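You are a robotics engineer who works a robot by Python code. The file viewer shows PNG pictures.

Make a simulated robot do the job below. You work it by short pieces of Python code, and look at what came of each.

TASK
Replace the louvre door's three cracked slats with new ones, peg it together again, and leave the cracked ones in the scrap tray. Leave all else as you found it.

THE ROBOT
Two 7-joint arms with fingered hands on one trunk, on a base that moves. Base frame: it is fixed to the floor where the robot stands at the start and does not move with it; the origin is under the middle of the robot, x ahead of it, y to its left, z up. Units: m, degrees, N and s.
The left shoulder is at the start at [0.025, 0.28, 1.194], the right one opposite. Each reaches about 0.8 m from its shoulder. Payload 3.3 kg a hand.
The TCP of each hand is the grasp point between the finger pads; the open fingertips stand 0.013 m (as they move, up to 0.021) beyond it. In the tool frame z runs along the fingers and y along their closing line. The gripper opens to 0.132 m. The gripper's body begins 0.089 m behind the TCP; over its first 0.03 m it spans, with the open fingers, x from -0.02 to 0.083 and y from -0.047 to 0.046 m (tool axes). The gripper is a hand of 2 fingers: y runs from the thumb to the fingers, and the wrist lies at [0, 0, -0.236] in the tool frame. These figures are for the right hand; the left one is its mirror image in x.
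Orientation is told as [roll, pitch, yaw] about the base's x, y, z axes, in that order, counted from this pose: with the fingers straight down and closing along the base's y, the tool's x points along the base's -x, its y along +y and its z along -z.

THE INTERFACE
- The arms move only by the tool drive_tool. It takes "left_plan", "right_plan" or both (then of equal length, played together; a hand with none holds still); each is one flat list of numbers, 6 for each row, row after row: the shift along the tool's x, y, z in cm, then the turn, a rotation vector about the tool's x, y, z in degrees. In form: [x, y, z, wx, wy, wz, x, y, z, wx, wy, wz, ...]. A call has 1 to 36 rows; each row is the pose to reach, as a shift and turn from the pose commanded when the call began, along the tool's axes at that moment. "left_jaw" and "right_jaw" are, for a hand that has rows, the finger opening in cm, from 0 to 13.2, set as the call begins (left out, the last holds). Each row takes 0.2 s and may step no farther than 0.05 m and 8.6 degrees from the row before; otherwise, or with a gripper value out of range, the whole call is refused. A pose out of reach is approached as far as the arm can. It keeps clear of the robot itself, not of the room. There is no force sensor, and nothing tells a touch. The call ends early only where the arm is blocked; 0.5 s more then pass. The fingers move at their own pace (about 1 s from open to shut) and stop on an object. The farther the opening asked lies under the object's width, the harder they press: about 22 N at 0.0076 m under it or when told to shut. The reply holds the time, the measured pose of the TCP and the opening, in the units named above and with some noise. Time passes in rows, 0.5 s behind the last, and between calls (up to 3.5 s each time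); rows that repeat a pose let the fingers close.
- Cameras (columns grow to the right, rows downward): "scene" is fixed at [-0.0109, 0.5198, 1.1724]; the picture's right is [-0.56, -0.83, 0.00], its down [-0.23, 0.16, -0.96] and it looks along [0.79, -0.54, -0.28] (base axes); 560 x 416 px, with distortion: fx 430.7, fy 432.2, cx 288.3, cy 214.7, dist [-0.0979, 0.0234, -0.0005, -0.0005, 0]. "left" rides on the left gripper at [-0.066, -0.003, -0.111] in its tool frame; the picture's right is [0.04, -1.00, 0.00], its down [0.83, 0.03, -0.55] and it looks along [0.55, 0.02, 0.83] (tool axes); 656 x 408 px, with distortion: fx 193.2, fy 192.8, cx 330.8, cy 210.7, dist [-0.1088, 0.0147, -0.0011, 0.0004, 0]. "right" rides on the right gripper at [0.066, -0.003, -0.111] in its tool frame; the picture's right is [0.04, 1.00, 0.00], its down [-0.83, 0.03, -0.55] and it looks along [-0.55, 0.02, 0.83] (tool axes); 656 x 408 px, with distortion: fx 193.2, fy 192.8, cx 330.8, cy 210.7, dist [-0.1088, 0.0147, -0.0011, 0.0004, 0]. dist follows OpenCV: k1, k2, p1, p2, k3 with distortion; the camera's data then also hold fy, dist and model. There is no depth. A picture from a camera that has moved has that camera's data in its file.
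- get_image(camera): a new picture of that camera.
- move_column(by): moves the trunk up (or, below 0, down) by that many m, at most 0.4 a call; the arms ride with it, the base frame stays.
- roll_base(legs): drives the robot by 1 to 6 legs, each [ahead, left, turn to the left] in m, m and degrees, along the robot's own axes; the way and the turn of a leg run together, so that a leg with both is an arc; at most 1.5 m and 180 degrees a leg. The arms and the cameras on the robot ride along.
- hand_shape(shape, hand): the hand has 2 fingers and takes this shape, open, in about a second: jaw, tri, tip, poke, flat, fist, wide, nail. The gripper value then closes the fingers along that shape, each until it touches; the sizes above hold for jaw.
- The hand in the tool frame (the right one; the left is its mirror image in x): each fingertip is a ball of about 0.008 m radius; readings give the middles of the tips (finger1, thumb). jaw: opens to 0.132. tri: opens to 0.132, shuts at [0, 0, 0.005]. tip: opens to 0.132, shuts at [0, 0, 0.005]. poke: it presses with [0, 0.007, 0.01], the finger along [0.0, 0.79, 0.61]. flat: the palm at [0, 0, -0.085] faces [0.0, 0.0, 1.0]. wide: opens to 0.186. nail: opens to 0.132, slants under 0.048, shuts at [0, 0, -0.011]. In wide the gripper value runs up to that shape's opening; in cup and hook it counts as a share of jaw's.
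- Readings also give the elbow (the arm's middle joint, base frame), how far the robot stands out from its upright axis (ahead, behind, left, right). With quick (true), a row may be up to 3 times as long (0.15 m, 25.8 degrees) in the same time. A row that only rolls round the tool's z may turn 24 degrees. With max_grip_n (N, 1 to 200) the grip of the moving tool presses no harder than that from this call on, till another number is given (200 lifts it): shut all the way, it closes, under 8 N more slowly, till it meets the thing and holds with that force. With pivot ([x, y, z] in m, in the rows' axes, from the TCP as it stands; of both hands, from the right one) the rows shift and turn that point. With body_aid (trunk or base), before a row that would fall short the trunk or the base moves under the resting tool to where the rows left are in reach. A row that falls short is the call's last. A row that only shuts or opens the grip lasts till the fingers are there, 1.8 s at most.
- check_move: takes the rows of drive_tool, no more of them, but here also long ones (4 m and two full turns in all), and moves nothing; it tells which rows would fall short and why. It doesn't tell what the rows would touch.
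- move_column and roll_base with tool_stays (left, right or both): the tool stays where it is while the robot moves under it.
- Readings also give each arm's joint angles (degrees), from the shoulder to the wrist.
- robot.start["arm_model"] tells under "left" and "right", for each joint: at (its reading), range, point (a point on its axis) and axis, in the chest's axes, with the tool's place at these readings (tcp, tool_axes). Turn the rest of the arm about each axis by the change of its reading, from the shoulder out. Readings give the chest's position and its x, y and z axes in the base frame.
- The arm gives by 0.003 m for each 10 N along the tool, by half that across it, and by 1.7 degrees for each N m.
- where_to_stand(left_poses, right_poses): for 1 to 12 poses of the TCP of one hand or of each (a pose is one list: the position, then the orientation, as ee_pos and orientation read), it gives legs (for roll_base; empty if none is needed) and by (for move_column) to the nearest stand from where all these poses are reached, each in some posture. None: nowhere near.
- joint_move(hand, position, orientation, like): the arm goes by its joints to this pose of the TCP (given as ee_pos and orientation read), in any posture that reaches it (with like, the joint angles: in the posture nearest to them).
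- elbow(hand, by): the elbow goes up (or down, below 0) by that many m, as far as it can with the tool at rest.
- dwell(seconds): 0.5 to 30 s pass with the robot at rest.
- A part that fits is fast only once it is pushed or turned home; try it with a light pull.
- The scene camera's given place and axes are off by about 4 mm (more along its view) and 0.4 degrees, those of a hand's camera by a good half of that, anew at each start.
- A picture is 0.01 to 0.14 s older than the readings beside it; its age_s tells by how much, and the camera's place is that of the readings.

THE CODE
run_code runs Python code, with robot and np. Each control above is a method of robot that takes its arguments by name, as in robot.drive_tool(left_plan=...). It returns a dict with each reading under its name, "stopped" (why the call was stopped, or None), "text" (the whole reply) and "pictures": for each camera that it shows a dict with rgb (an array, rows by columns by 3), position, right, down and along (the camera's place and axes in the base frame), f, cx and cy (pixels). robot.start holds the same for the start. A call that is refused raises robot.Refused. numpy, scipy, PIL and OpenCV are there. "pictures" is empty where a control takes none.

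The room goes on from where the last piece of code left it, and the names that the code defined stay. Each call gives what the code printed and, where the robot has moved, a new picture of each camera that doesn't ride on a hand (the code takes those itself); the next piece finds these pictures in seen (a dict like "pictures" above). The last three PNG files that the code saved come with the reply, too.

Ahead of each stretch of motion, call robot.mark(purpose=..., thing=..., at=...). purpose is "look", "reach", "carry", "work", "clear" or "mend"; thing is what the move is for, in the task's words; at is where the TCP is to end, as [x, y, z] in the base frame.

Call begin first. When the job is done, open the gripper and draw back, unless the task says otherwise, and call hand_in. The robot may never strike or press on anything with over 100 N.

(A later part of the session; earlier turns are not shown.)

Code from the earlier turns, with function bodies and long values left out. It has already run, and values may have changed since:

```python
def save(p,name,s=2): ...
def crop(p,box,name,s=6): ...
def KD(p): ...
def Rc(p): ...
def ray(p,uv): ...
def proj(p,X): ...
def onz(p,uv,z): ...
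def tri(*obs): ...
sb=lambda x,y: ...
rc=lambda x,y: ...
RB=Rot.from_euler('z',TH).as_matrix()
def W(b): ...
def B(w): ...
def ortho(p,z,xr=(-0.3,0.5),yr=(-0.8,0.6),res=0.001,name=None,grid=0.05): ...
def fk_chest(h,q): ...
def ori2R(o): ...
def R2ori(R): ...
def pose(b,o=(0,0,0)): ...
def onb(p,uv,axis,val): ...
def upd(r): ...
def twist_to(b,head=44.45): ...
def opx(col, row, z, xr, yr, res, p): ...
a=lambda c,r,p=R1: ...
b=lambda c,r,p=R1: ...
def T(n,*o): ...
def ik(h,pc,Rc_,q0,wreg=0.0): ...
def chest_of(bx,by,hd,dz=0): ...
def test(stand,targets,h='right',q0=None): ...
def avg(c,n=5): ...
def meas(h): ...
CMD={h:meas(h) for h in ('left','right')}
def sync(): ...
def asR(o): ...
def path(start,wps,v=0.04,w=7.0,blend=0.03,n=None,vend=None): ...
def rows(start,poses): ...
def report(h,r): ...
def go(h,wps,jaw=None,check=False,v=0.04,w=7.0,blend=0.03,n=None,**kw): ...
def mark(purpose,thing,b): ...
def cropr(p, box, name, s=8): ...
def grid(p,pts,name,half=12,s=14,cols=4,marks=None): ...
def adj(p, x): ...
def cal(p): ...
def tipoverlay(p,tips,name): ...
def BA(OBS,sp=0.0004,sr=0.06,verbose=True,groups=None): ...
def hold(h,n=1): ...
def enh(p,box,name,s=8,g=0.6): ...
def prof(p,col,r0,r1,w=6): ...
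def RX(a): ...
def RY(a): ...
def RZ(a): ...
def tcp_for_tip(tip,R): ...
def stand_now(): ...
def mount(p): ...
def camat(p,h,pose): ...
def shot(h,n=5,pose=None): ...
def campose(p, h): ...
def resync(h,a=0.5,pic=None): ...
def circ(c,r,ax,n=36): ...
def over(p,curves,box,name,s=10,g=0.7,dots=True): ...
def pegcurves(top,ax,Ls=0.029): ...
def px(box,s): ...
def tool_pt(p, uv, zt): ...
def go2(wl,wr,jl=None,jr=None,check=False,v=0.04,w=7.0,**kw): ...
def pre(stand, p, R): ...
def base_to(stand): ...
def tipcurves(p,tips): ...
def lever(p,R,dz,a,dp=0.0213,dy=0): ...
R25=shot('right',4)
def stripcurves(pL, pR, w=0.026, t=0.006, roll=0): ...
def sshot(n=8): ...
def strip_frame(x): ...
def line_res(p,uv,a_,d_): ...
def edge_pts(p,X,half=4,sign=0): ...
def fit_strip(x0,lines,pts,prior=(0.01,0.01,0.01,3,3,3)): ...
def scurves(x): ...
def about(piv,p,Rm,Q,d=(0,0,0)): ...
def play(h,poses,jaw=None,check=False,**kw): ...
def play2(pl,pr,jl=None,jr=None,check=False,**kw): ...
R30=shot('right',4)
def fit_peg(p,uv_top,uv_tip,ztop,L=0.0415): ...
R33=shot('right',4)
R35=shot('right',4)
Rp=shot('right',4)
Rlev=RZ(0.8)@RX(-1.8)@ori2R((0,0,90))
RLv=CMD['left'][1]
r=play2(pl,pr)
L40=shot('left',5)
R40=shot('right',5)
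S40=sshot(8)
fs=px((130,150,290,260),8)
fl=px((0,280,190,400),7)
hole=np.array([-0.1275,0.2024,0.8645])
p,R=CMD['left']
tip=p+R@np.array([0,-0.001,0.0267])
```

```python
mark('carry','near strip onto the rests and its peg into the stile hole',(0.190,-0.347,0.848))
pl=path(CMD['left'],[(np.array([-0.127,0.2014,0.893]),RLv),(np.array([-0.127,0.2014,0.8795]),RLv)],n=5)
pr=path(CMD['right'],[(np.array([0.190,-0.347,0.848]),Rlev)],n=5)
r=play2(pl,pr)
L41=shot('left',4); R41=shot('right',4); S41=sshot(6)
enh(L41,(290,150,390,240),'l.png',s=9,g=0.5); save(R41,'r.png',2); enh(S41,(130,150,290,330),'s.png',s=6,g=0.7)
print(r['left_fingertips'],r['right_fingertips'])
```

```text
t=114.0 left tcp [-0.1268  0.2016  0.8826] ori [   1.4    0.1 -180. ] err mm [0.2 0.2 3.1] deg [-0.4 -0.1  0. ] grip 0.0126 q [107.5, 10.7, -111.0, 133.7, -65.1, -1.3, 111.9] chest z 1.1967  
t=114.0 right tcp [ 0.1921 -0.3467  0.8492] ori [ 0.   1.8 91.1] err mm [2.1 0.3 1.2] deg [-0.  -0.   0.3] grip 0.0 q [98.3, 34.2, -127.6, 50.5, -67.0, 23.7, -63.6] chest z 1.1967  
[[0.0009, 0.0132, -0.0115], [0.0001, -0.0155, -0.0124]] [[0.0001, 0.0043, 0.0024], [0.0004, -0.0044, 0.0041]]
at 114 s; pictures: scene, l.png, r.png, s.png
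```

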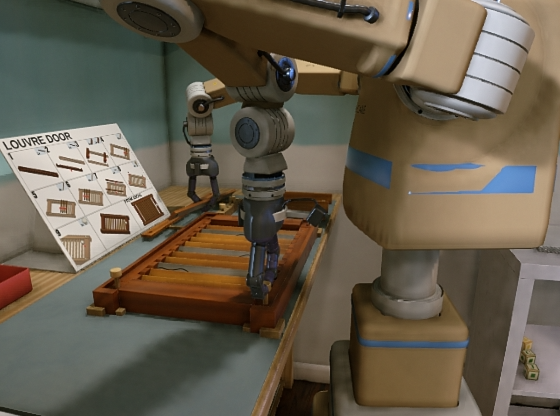

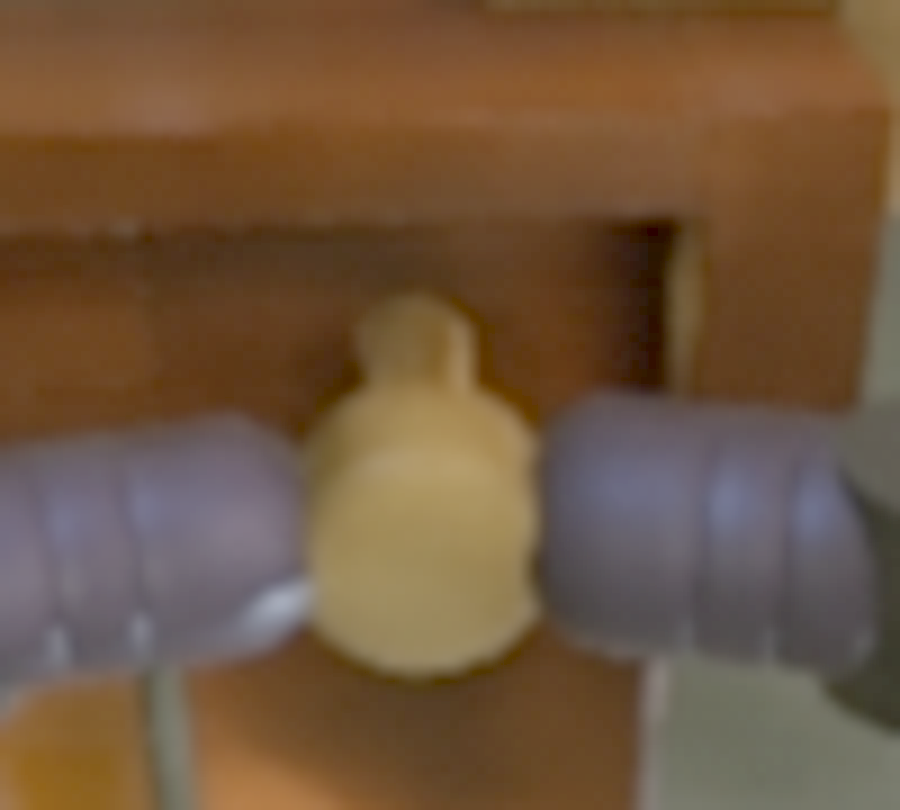

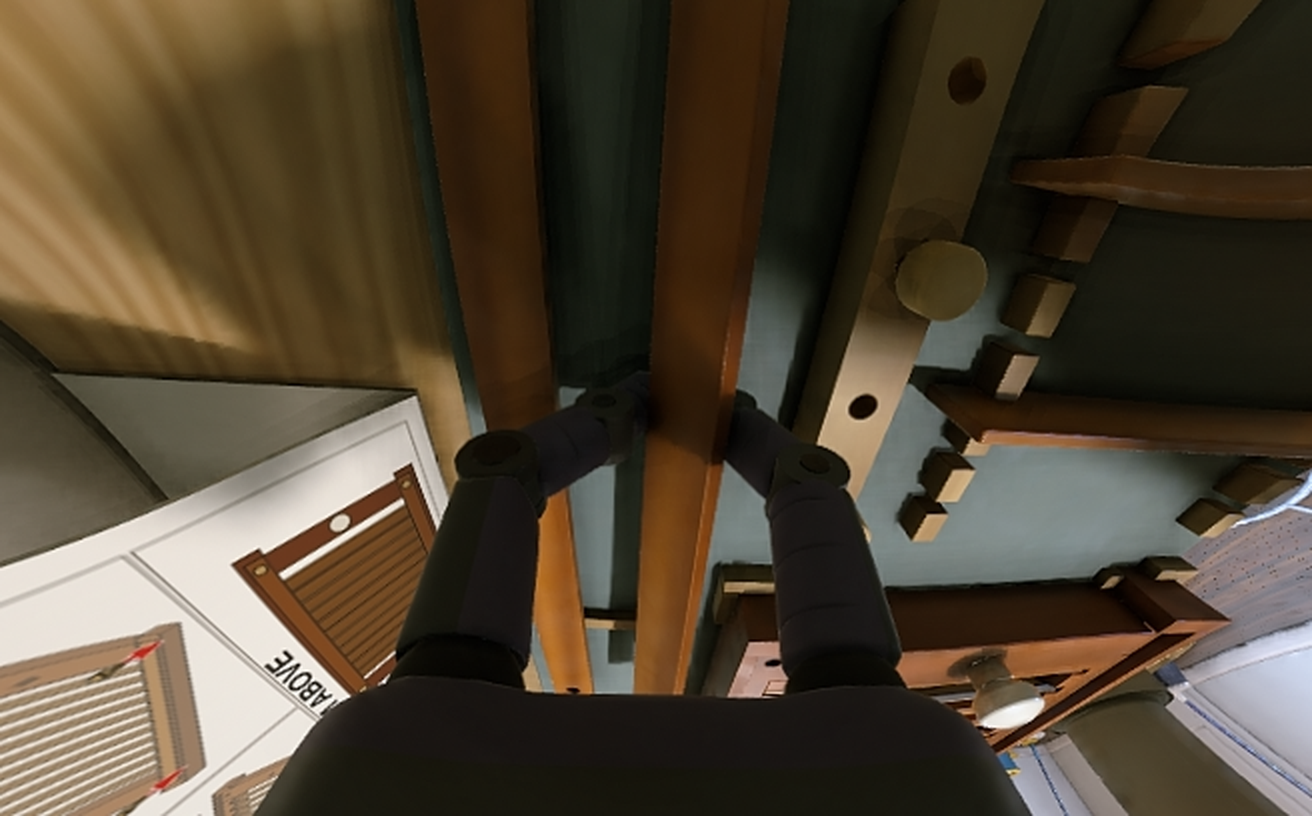

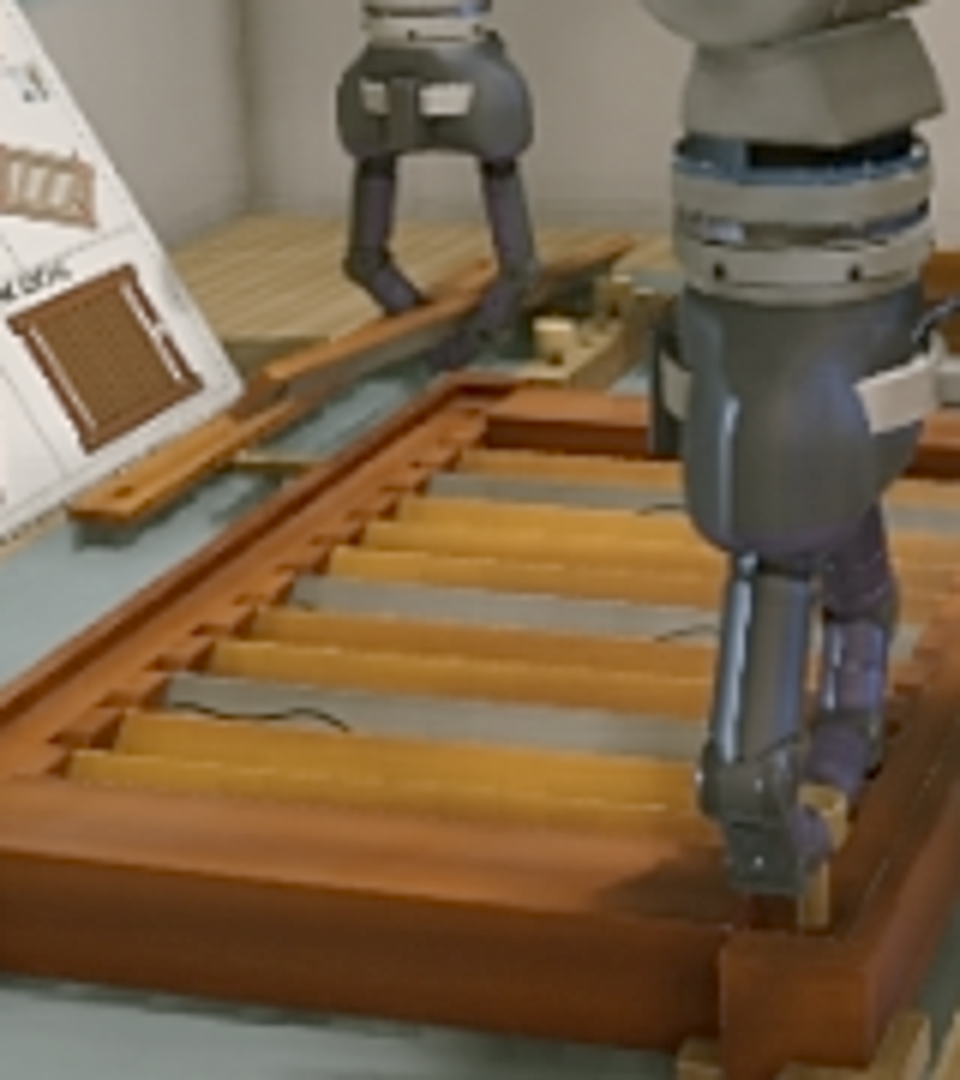

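```python
print(L41['tcp'] if 'tcp' in L41 else None)
pm=np.array([-0.127,0.2014,0.8826])
Lm=camat(L41['raw'],'left',(pm,RLv))
tip=pm+RLv@np.array([0,-0.0018,0.0267]); z=np.array([0,0,1.])
over(Lm,[circ(hole,0.0045,z),circ(tip,0.004,z),circ(tip+0.0415*z,0.009,z)],(315,165,360,235),'l2.png',s=14,g=0.45)
print([np.round(B(np.array(robot.get_image('left')['left_ee_pos'])),4) for i in range(4)])
over(S41,pegcurves(tip+0.0415*z,z)+[circ(hole,0.0045,z)],(250,270,285,315),'s.png',s=20,g=0.7)
```

```text
(array([-0.127 ,  0.2014,  0.8795]), array([[ 1.    , -0.    , -0.    ],
       [-0.    , -0.9998, -0.0175],
       [ 0.    ,  0.0175, -0.9998]]))
Traceback (most recent call last):
  File "code85", line 7, in <module>
    print([np.round(B(np.array(robot.get_image('left')['left_ee_pos'])),4) for i in range(4)])
                               ~~~~~~~~~~~~~~~^^^^^^^^
TypeError: Robot.__getattr__.<locals>.call() takes 0 positional arguments but 1 was given
at 114 s; pictures: l2.png
```

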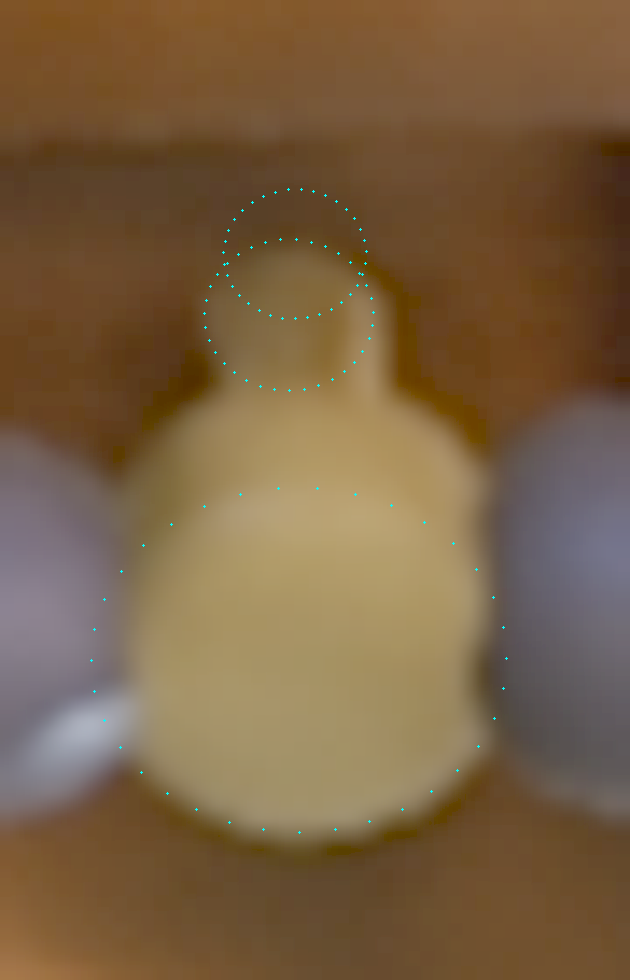

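```python
for i in range(3):
    g=robot.get_image(camera='left'); print(g.keys() if i==0 else '', np.round(B(np.array(g['left_ee_pos'])),4) if 'left_ee_pos' in g else '')
print(np.round(B(np.array(g['pictures']['left']['position'])),4), np.round(camat(L41['raw'],'left',CMD['left'])['position'],4))
```

```text
dict_keys(['stopped', 'text', 'taken', 'pictures']) 
 
 
[-0.1944  0.207   0.9912] [0.4445 0.1724 0.9914]
at 114 s; pictures: none, as the robot has not moved
```

```python
zs=[robot.get_image(camera='left')['pictures']['left']['position'] for i in range(6)]
print(np.round([B(np.array(z)) for z in zs],4))
print(CMD['left'][0]+CMD['left'][1]@np.array([-0.066,-0.003,-0.111]))
zs=[robot.get_image(camera='right')['pictures']['right']['position'] for i in range(4)]
print(np.round([B(np.array(z)) for z in zs],4))
print(CMD['right'][0]+CMD['right'][1]@np.array([0.066,-0.003,-0.111]))
```

```text
[[-0.1944  0.207   0.9912]
 [-0.1944  0.207   0.9912]
 [-0.1944  0.207   0.9912]
 [-0.1944  0.207   0.9912]
 [-0.1944  0.207   0.9912]
 [-0.1944  0.207   0.9912]]
[-0.193   0.2063  0.9904]
[[ 0.195  -0.4091  0.9618]
 [ 0.195  -0.4091  0.9618]
 [ 0.195  -0.4091  0.9618]
 [ 0.195  -0.4091  0.9618]]
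[ 0.1939 -0.4094  0.961 ]
at 114 s; pictures: none, as the robot has not moved
```

```python
mark('clear','near strip on the rests and parked peg',(0.190,-0.347,0.848))
r=play2([CMD['left']],[CMD['right']],jl=3.2,jr=1.2)
R42=shot('right',3); S42=sshot(4)
save(R42,'r.png',2); enh(S42,(130,150,290,330),'s.png',s=6,g=0.7)
print(r['left_fingertips'],r['right_fingertips'])
```

```text
t=115.3 left tcp [-0.127   0.2012  0.8798] ori [   1.3    0.1 -180. ] err mm [-0.  -0.2  0.3] deg [-0.3 -0.1  0. ] grip 0.0318 q [107.3, 10.6, -111.1, 133.5, -65.1, -1.4, 111.8] chest z 1.1967  
t=115.3 right tcp [ 0.1921 -0.3466  0.8493] ori [ 0.   1.8 91.1] err mm [2.1 0.4 1.3] deg [-0.  -0.   0.3] grip 0.0139 q [98.4, 34.3, -127.6, 50.5, -67.0, 23.7, -63.6] chest z 1.1967  
[[0.0004, 0.0245, -0.0112], [-0.0006, -0.0247, -0.0116]] [[0.0001, 0.0156, 0.0043], [0.0004, -0.0138, 0.0044]]
at 115 s; pictures: scene, r.png, s.png
```

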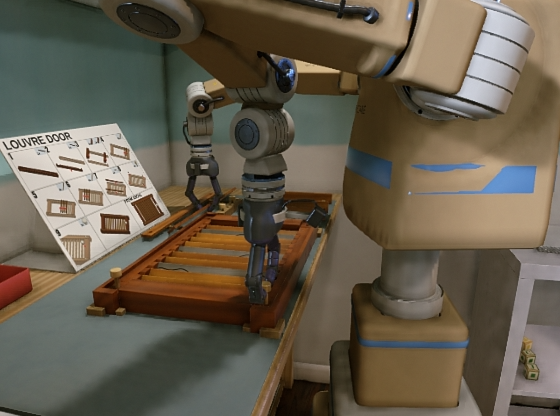

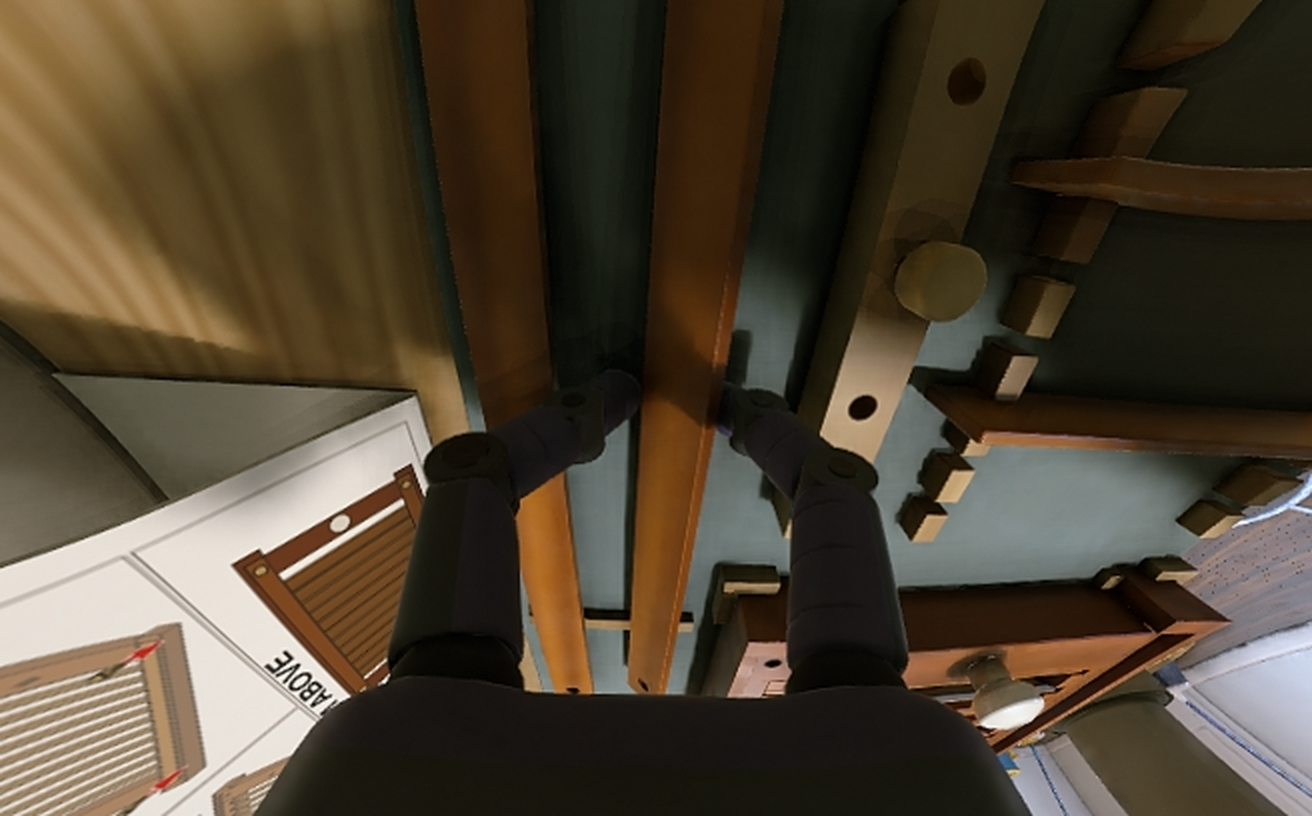

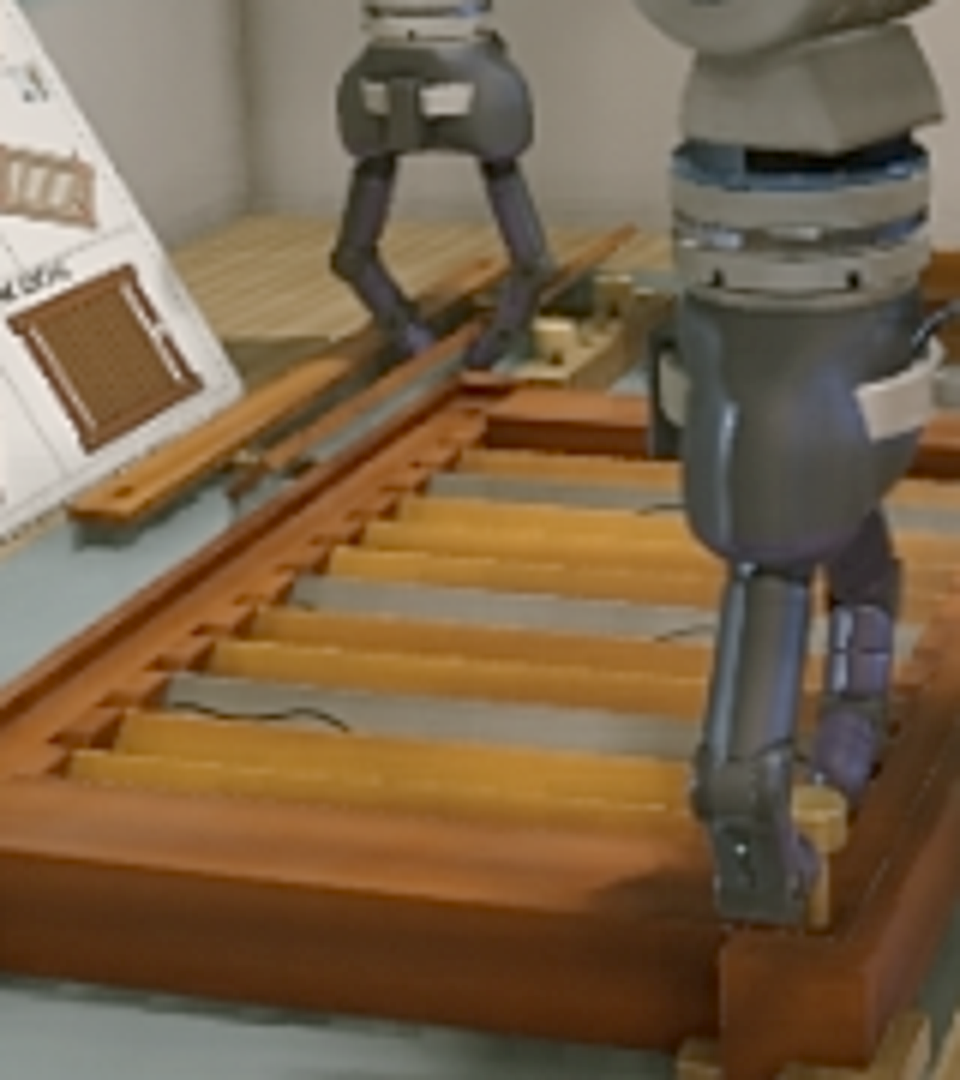

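```python
mark('clear','near strip on the rests and parked peg',(-0.127,0.2014,0.93))
pl=path(CMD['left'],[(np.array([-0.127,0.2014,0.93]),RLv)],n=3)
pr=path(CMD['right'],[(np.array([0.187,-0.347,0.848]),Rlev)],n=3)
r=play2(pl,pr,jr=3.8)
R43=shot('right',4); L43=shot('left',4); S43=sshot(4)
save(R43,'r.png',2); save(L43,'l.png',2); enh(S43,(130,150,290,330),'s.png',s=6,g=0.7)
```

```text
t=116.4 left tcp [-0.1265  0.2025  0.9307] ori [  1.3   0.2 180. ] err mm [0.5 1.1 0.7] deg [-0.3 -0.2 -0.1] grip 0.0318 q [115.2, 13.3, -104.3, 136.6, -66.3, 8.9, 114.4] chest z 1.1967  
t=116.4 right tcp [ 0.1887 -0.3461  0.8485] ori [ 0.   1.8 91.1] err mm [1.7 0.9 0.5] deg [-0.  -0.   0.3] grip 0.04 q [98.7, 35.3, -127.0, 52.5, -67.1, 22.5, -62.9] chest z 1.1967
at 116 s; pictures: scene, r.png, l.png, s.png
```

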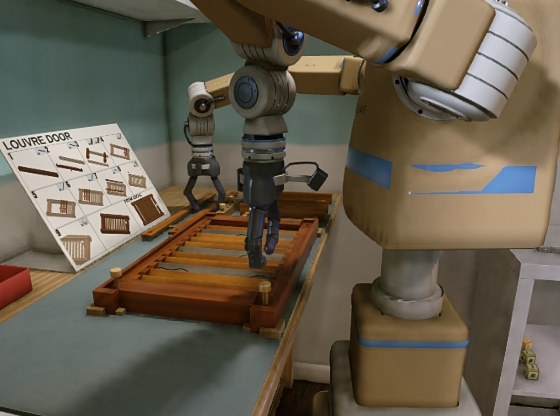

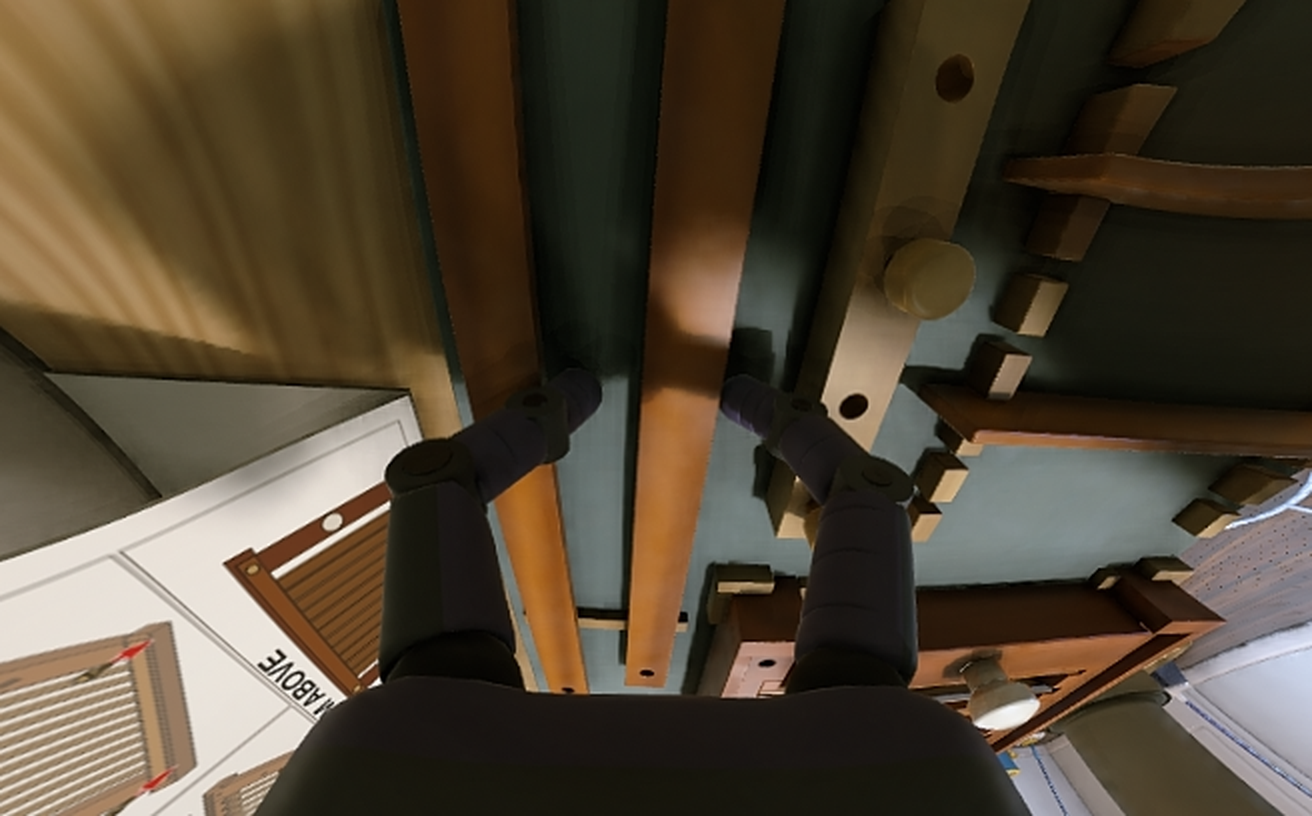

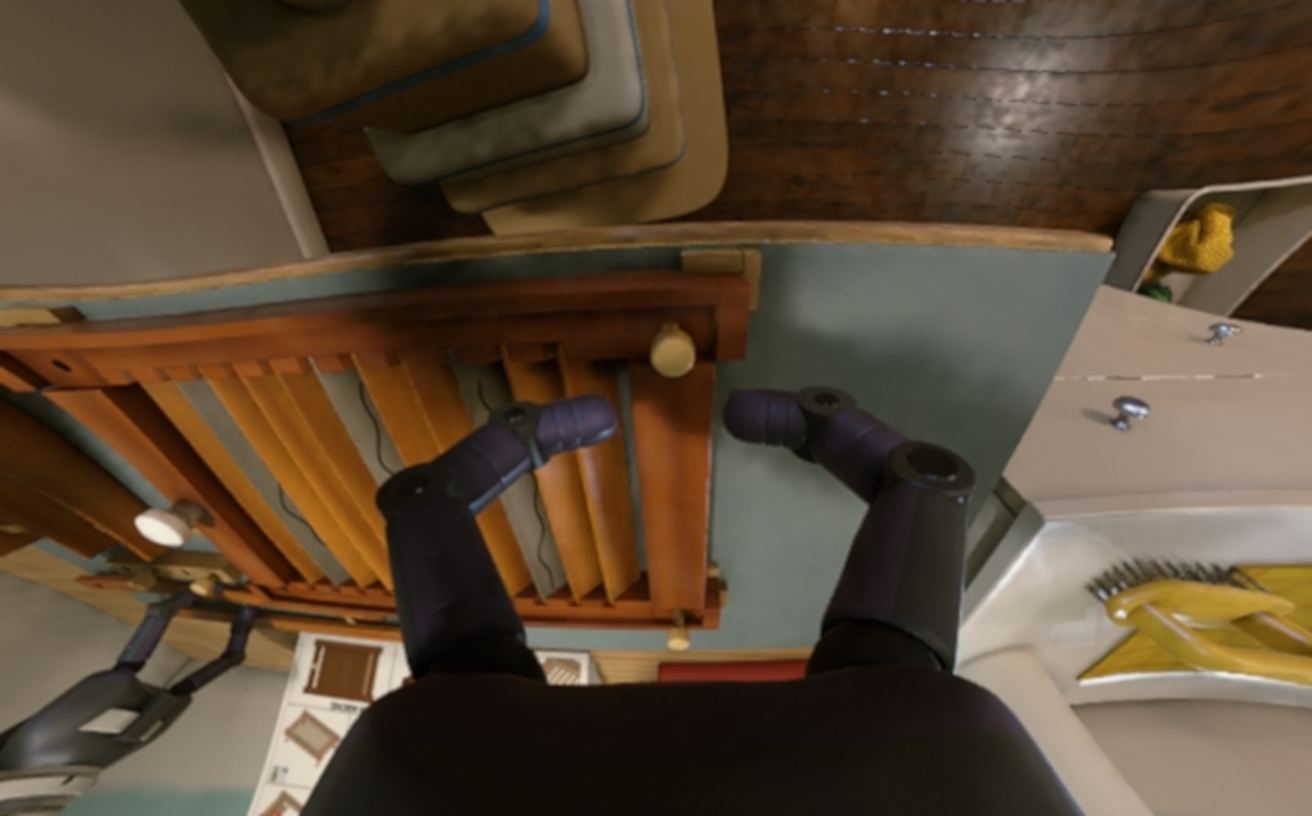

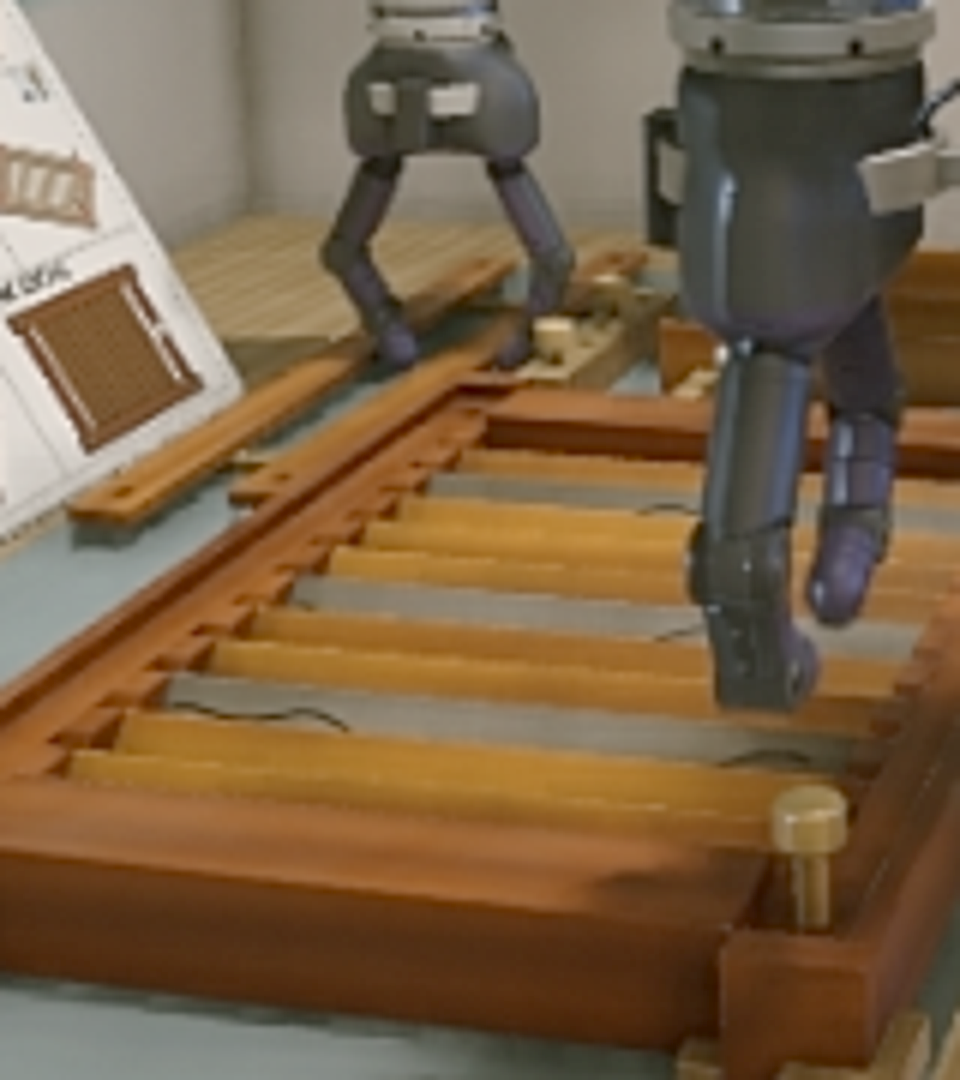

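```python
import cv2
from PIL import Image, ImageDraw
def plane_img(p,o,ex,ey,ur,vr,res,name=None,g=0.6,grid=0.01,ret=False):
    us=np.arange(ur[0],ur[1],res*np.sign(ur[1]-ur[0])); vs=np.arange(vr[0],vr[1],res*np.sign(vr[1]-vr[0]))
    U,V=np.meshgrid(us,vs)
    X=np.array(o)[None,None]+U[...,None]*np.array(ex)+V[...,None]*np.array(ey)
    uv=proj(p,X.reshape(-1,3)).reshape(U.shape+(2,)).astype(np.float32)
    im=cv2.remap(np.asarray(p['rgb']).astype(np.float32),uv[...,0],uv[...,1],cv2.INTER_CUBIC)
    im=(np.clip(im/255,0,1)**g*255).astype(np.uint8)
    I=Image.fromarray(im); d=ImageDraw.Draw(I)
    if grid:
        for u in np.arange(np.ceil(min(ur)/grid)*grid,max(ur),grid):
            x=abs(u-ur[0])/res
            for v in np.arange(np.ceil(min(vr)/grid)*grid,max(vr),grid):
                y=abs(v-vr[0])/res; d.ellipse((x-1,y-1,x+1,y+1),fill=(0,255,255))
            if round(u/grid)%2==0: d.text((x-10,2),'%d'%round(u*1000),fill=(255,255,0))
        for v in np.arange(np.ceil(min(vr)/grid)*grid,max(vr),grid):
            d.text((2,abs(v-vr[0])/res-5),'%d'%round(v*1000),fill=(255,255,0))
    if name: I.save(name)
    return I
try: print(proj(Rp,np.array([[0.1,0,0.86],[0.1,0.1,0.86]])))
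except Exception as e: print('err',e)
a=plane_img(Rp,(0.1065,0,0),(0,1,0),(0,0,1),(0.2,-0.2),(0.885,0.82),0.00022)
b=plane_img(S43,(0.1065,0,0),(0,1,0),(0,0,1),(0.2,-0.2),(0.885,0.82),0.00022)
c=plane_img(L43,(0.1065,0,0),(0,1,0),(0,0,1),(0.2,-0.2),(0.885,0.82),0.00022)
def stack(ims,name):
    w=max(i.width for i in ims); I=Image.new('RGB',(w,sum(i.height+4 for i in ims))); y=0
    for i in ims: I.paste(i,(0,y)); y+=i.height+4
    I.save(name)
stack([a,b,c],'a.png')
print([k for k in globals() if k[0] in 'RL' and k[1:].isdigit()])
for k in [k for k in globals() if k[0] in 'RL' and k[1:].isdigit()]:
    p=globals()[k]
    if isinstance(p,dict) and 'position' in p: print(k,np.round(B(np.array(p['position'])),3),np.round(RB.T@np.array(p['along']),2))
```

```text
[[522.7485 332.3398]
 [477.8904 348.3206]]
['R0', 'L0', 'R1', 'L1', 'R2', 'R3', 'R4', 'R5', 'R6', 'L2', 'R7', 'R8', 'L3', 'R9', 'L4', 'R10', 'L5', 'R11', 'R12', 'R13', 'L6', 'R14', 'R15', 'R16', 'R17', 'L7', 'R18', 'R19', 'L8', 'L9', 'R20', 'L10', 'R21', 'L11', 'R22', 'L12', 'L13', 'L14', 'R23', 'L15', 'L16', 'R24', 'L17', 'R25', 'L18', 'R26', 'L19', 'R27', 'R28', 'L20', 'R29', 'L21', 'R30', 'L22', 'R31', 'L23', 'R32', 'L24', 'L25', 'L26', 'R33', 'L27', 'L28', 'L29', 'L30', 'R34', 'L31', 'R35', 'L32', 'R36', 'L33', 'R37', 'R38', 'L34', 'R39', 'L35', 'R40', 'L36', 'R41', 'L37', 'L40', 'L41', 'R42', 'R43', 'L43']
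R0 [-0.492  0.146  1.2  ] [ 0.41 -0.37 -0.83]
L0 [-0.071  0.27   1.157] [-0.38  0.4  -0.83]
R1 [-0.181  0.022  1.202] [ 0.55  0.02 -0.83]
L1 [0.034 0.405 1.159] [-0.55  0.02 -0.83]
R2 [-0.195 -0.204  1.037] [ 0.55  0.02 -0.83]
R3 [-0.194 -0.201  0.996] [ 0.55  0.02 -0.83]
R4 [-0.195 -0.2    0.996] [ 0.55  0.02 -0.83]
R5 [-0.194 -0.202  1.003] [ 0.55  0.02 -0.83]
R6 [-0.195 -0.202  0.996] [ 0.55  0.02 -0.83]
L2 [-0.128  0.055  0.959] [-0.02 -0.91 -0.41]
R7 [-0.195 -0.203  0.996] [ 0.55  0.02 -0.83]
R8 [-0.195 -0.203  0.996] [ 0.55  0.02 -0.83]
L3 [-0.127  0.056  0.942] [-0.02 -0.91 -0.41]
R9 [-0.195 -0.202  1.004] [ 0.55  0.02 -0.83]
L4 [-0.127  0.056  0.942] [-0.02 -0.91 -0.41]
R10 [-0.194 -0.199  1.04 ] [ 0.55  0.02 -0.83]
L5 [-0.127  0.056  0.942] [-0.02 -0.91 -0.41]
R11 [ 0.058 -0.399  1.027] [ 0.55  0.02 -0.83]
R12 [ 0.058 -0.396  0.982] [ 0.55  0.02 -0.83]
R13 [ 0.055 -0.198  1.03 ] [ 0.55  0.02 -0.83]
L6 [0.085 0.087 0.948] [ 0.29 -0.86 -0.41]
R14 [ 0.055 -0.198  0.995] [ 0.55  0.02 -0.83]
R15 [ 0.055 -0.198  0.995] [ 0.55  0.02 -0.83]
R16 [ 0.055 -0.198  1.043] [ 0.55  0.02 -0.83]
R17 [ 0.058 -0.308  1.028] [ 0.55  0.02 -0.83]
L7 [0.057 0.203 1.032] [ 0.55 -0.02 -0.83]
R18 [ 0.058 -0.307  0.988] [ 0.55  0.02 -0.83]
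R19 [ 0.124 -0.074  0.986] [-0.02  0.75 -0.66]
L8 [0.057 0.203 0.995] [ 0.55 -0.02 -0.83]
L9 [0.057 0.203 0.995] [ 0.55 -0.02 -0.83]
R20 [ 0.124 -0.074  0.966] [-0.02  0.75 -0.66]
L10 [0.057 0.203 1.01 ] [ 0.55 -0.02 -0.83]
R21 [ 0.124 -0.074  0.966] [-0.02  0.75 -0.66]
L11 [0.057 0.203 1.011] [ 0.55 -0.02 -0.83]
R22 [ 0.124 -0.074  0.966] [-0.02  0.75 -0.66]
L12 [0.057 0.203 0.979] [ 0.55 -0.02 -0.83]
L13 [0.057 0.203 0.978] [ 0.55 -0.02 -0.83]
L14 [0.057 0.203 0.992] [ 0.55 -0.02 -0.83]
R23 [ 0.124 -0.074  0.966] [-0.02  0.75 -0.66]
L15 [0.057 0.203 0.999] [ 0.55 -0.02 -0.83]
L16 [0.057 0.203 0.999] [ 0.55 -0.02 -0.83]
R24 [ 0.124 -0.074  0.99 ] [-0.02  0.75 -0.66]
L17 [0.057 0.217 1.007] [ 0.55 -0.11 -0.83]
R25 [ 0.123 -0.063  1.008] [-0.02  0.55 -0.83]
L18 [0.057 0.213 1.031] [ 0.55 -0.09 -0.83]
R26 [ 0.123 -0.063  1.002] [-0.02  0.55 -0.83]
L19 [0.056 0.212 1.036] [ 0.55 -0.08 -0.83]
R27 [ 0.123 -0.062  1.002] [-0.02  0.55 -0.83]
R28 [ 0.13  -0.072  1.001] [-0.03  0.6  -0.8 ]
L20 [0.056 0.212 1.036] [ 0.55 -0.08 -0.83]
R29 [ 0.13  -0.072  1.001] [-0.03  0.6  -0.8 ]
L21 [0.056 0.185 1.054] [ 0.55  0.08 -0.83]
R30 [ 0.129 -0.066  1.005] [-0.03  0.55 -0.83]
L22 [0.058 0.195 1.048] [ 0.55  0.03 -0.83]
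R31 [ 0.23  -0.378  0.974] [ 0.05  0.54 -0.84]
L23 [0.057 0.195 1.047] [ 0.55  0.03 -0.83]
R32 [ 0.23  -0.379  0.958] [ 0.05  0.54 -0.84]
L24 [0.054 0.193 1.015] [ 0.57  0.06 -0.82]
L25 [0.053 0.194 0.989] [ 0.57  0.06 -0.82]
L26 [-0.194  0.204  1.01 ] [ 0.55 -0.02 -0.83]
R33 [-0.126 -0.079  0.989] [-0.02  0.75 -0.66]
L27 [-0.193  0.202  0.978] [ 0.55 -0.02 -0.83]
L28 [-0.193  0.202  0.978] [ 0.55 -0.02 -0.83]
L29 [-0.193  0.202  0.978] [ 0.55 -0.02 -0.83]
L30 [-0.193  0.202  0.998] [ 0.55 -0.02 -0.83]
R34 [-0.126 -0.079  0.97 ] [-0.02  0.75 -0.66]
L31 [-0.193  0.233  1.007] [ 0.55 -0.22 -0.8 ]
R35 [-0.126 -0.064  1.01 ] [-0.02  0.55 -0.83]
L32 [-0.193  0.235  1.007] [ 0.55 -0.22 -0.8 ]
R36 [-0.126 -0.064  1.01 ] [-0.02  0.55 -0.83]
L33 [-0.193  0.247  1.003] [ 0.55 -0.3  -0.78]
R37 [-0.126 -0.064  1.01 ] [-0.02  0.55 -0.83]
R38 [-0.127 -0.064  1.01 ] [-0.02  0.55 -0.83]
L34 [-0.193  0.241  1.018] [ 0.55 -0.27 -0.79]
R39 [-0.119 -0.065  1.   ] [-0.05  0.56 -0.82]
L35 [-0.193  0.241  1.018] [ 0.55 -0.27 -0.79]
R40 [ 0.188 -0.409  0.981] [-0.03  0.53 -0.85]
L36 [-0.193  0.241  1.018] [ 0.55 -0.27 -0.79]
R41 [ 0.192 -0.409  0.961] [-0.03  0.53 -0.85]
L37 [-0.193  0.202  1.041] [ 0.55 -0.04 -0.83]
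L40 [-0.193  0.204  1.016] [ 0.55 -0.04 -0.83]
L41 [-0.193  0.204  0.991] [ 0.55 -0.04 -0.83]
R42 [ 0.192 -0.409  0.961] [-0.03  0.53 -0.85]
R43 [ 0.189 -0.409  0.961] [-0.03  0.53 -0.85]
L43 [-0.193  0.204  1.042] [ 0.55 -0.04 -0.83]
at 116 s; pictures: a.png
```

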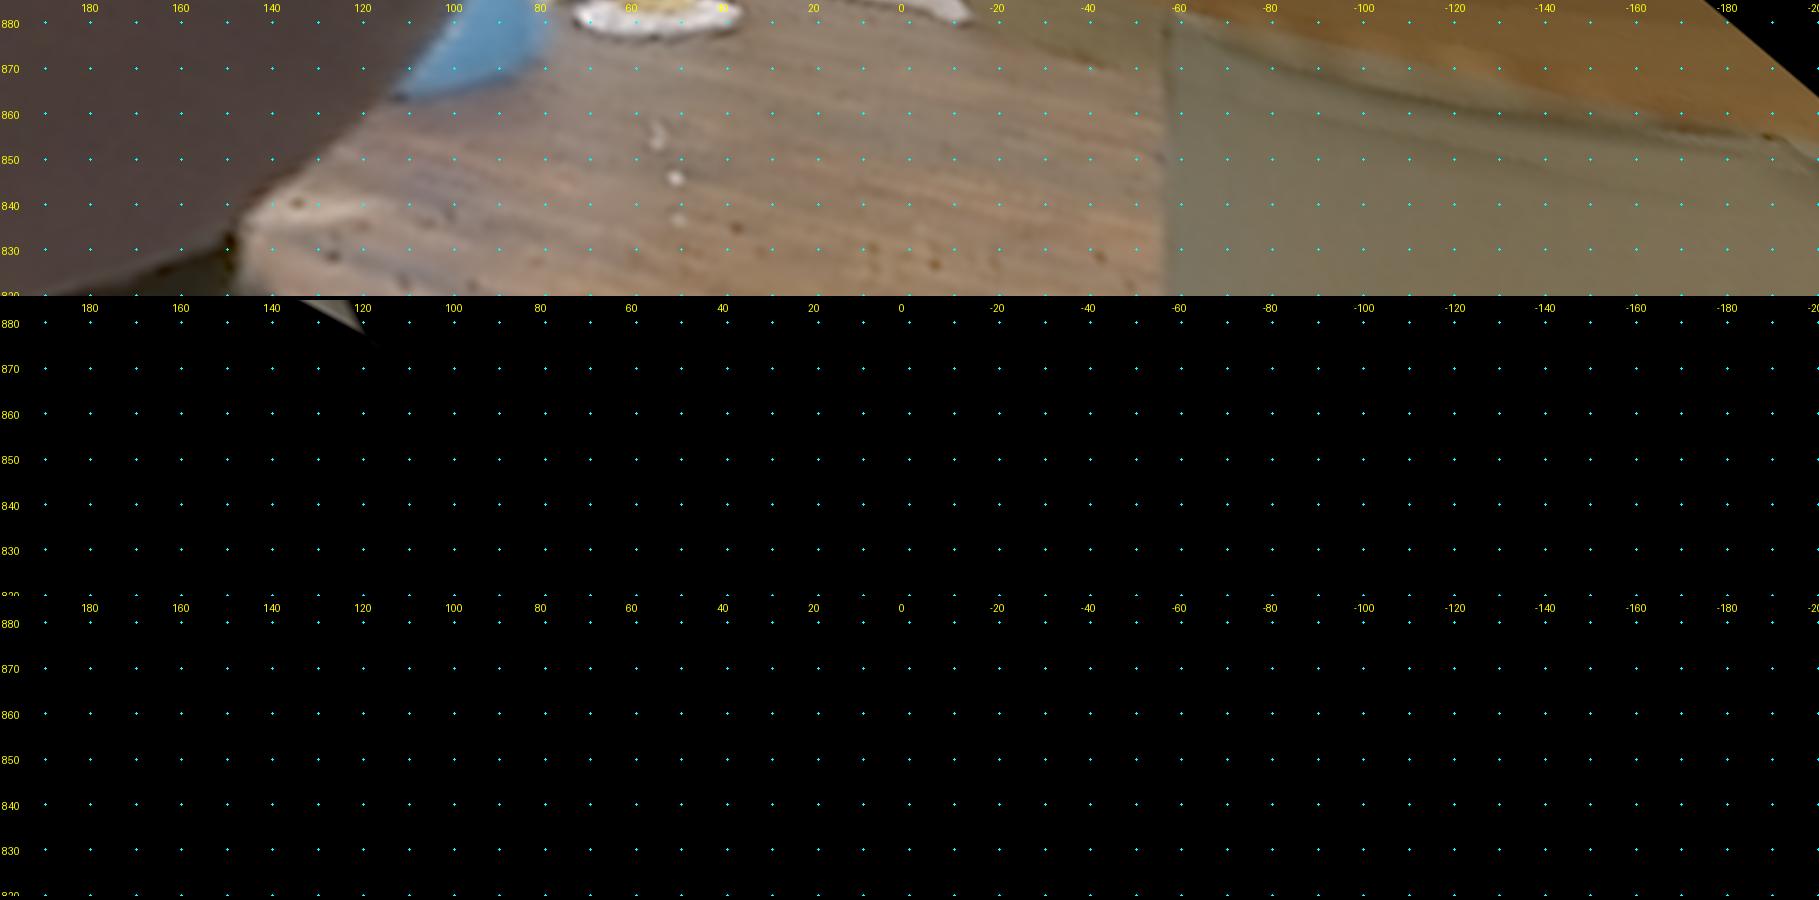

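```python
OW=W(np.zeros(3))
def projB(p,X):
    X=np.atleast_2d(np.asarray(X,float)); return proj(p,X@RB.T+OW)
def plane_img(p,o,ex,ey,ur,vr,res,name=None,g=0.6,grid=0.01):
    us=np.arange(ur[0],ur[1],res*np.sign(ur[1]-ur[0])); vs=np.arange(vr[0],vr[1],res*np.sign(vr[1]-vr[0]))
    U,V=np.meshgrid(us,vs)
    X=np.array(o)[None,None]+U[...,None]*np.array(ex)+V[...,None]*np.array(ey)
    uv=projB(p,X.reshape(-1,3)).reshape(U.shape+(2,)).astype(np.float32)
    im=cv2.remap(np.asarray(p['rgb']).astype(np.float32),uv[...,0],uv[...,1],cv2.INTER_CUBIC)
    im=(np.clip(im/255,0,1)**g*255).astype(np.uint8)
    I=Image.fromarray(im); d=ImageDraw.Draw(I)
    if grid:
        for u in np.arange(np.ceil(min(ur)/grid)*grid,max(ur),grid):
            x=abs(u-ur[0])/res
            for v in np.arange(np.ceil(min(vr)/grid)*grid,max(vr),grid):
                y=abs(v-vr[0])/res; d.ellipse((x-1,y-1,x+1,y+1),fill=(0,255,255))
            if round(u/grid)%2==0: d.text((x-10,2),'%d'%round(u*1000),fill=(255,255,0))
        for v in np.arange(np.ceil(min(vr)/grid)*grid,max(vr),grid):
            d.text((2,abs(v-vr[0])/res-5),'%d'%round(v*1000),fill=(255,255,0))
    if name: I.save(name)
    return I
ims=[plane_img(p,(0.1065,0,0),(0,1,0),(0,0,1),(0.2,-0.2),(0.885,0.82),0.00022) for p in (Rp,R35,R33,S43,L43)]
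stack(ims,'a.png')
```

```text
at 116 s; pictures: a.png
```

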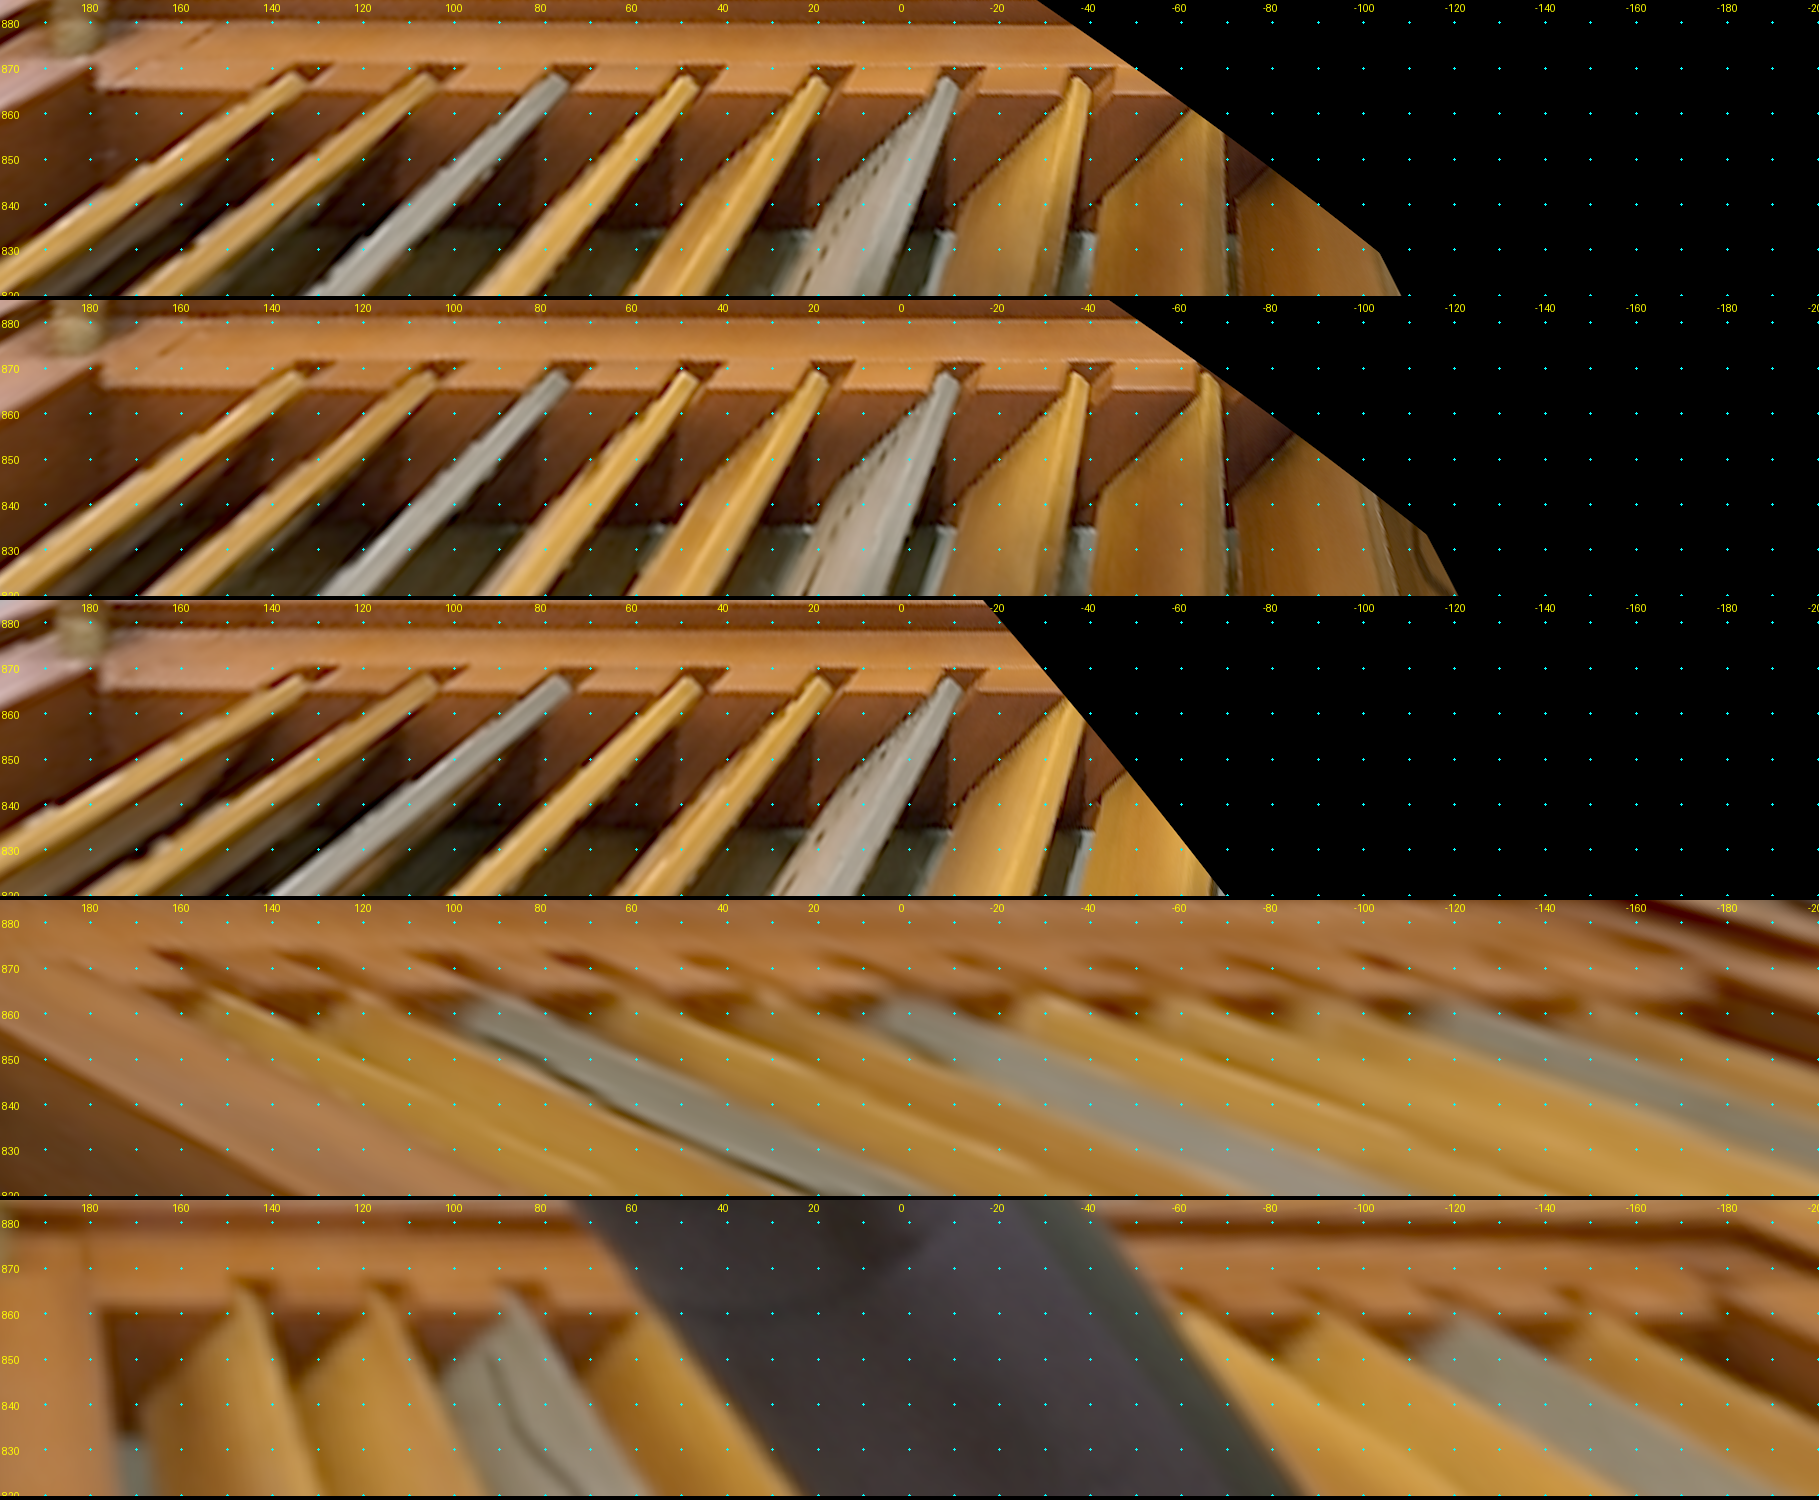

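```python
ims=[plane_img(p,(0.1065,0,0),(0,1,0),(0,0,1),(0.035,-0.085),(0.876,0.83),0.00008,grid=0.005) for p in (Rp,R35)]
stack(ims,'a.png')
ims=[plane_img(p,(-0.1138,0,0),(0,1,0),(0,0,1),(0.035,-0.085),(0.876,0.83),0.00008,grid=0.005) for p in (R25,R30)]
stack(ims,'b.png')
```

```text
at 116 s; pictures: a.png, b.png
```

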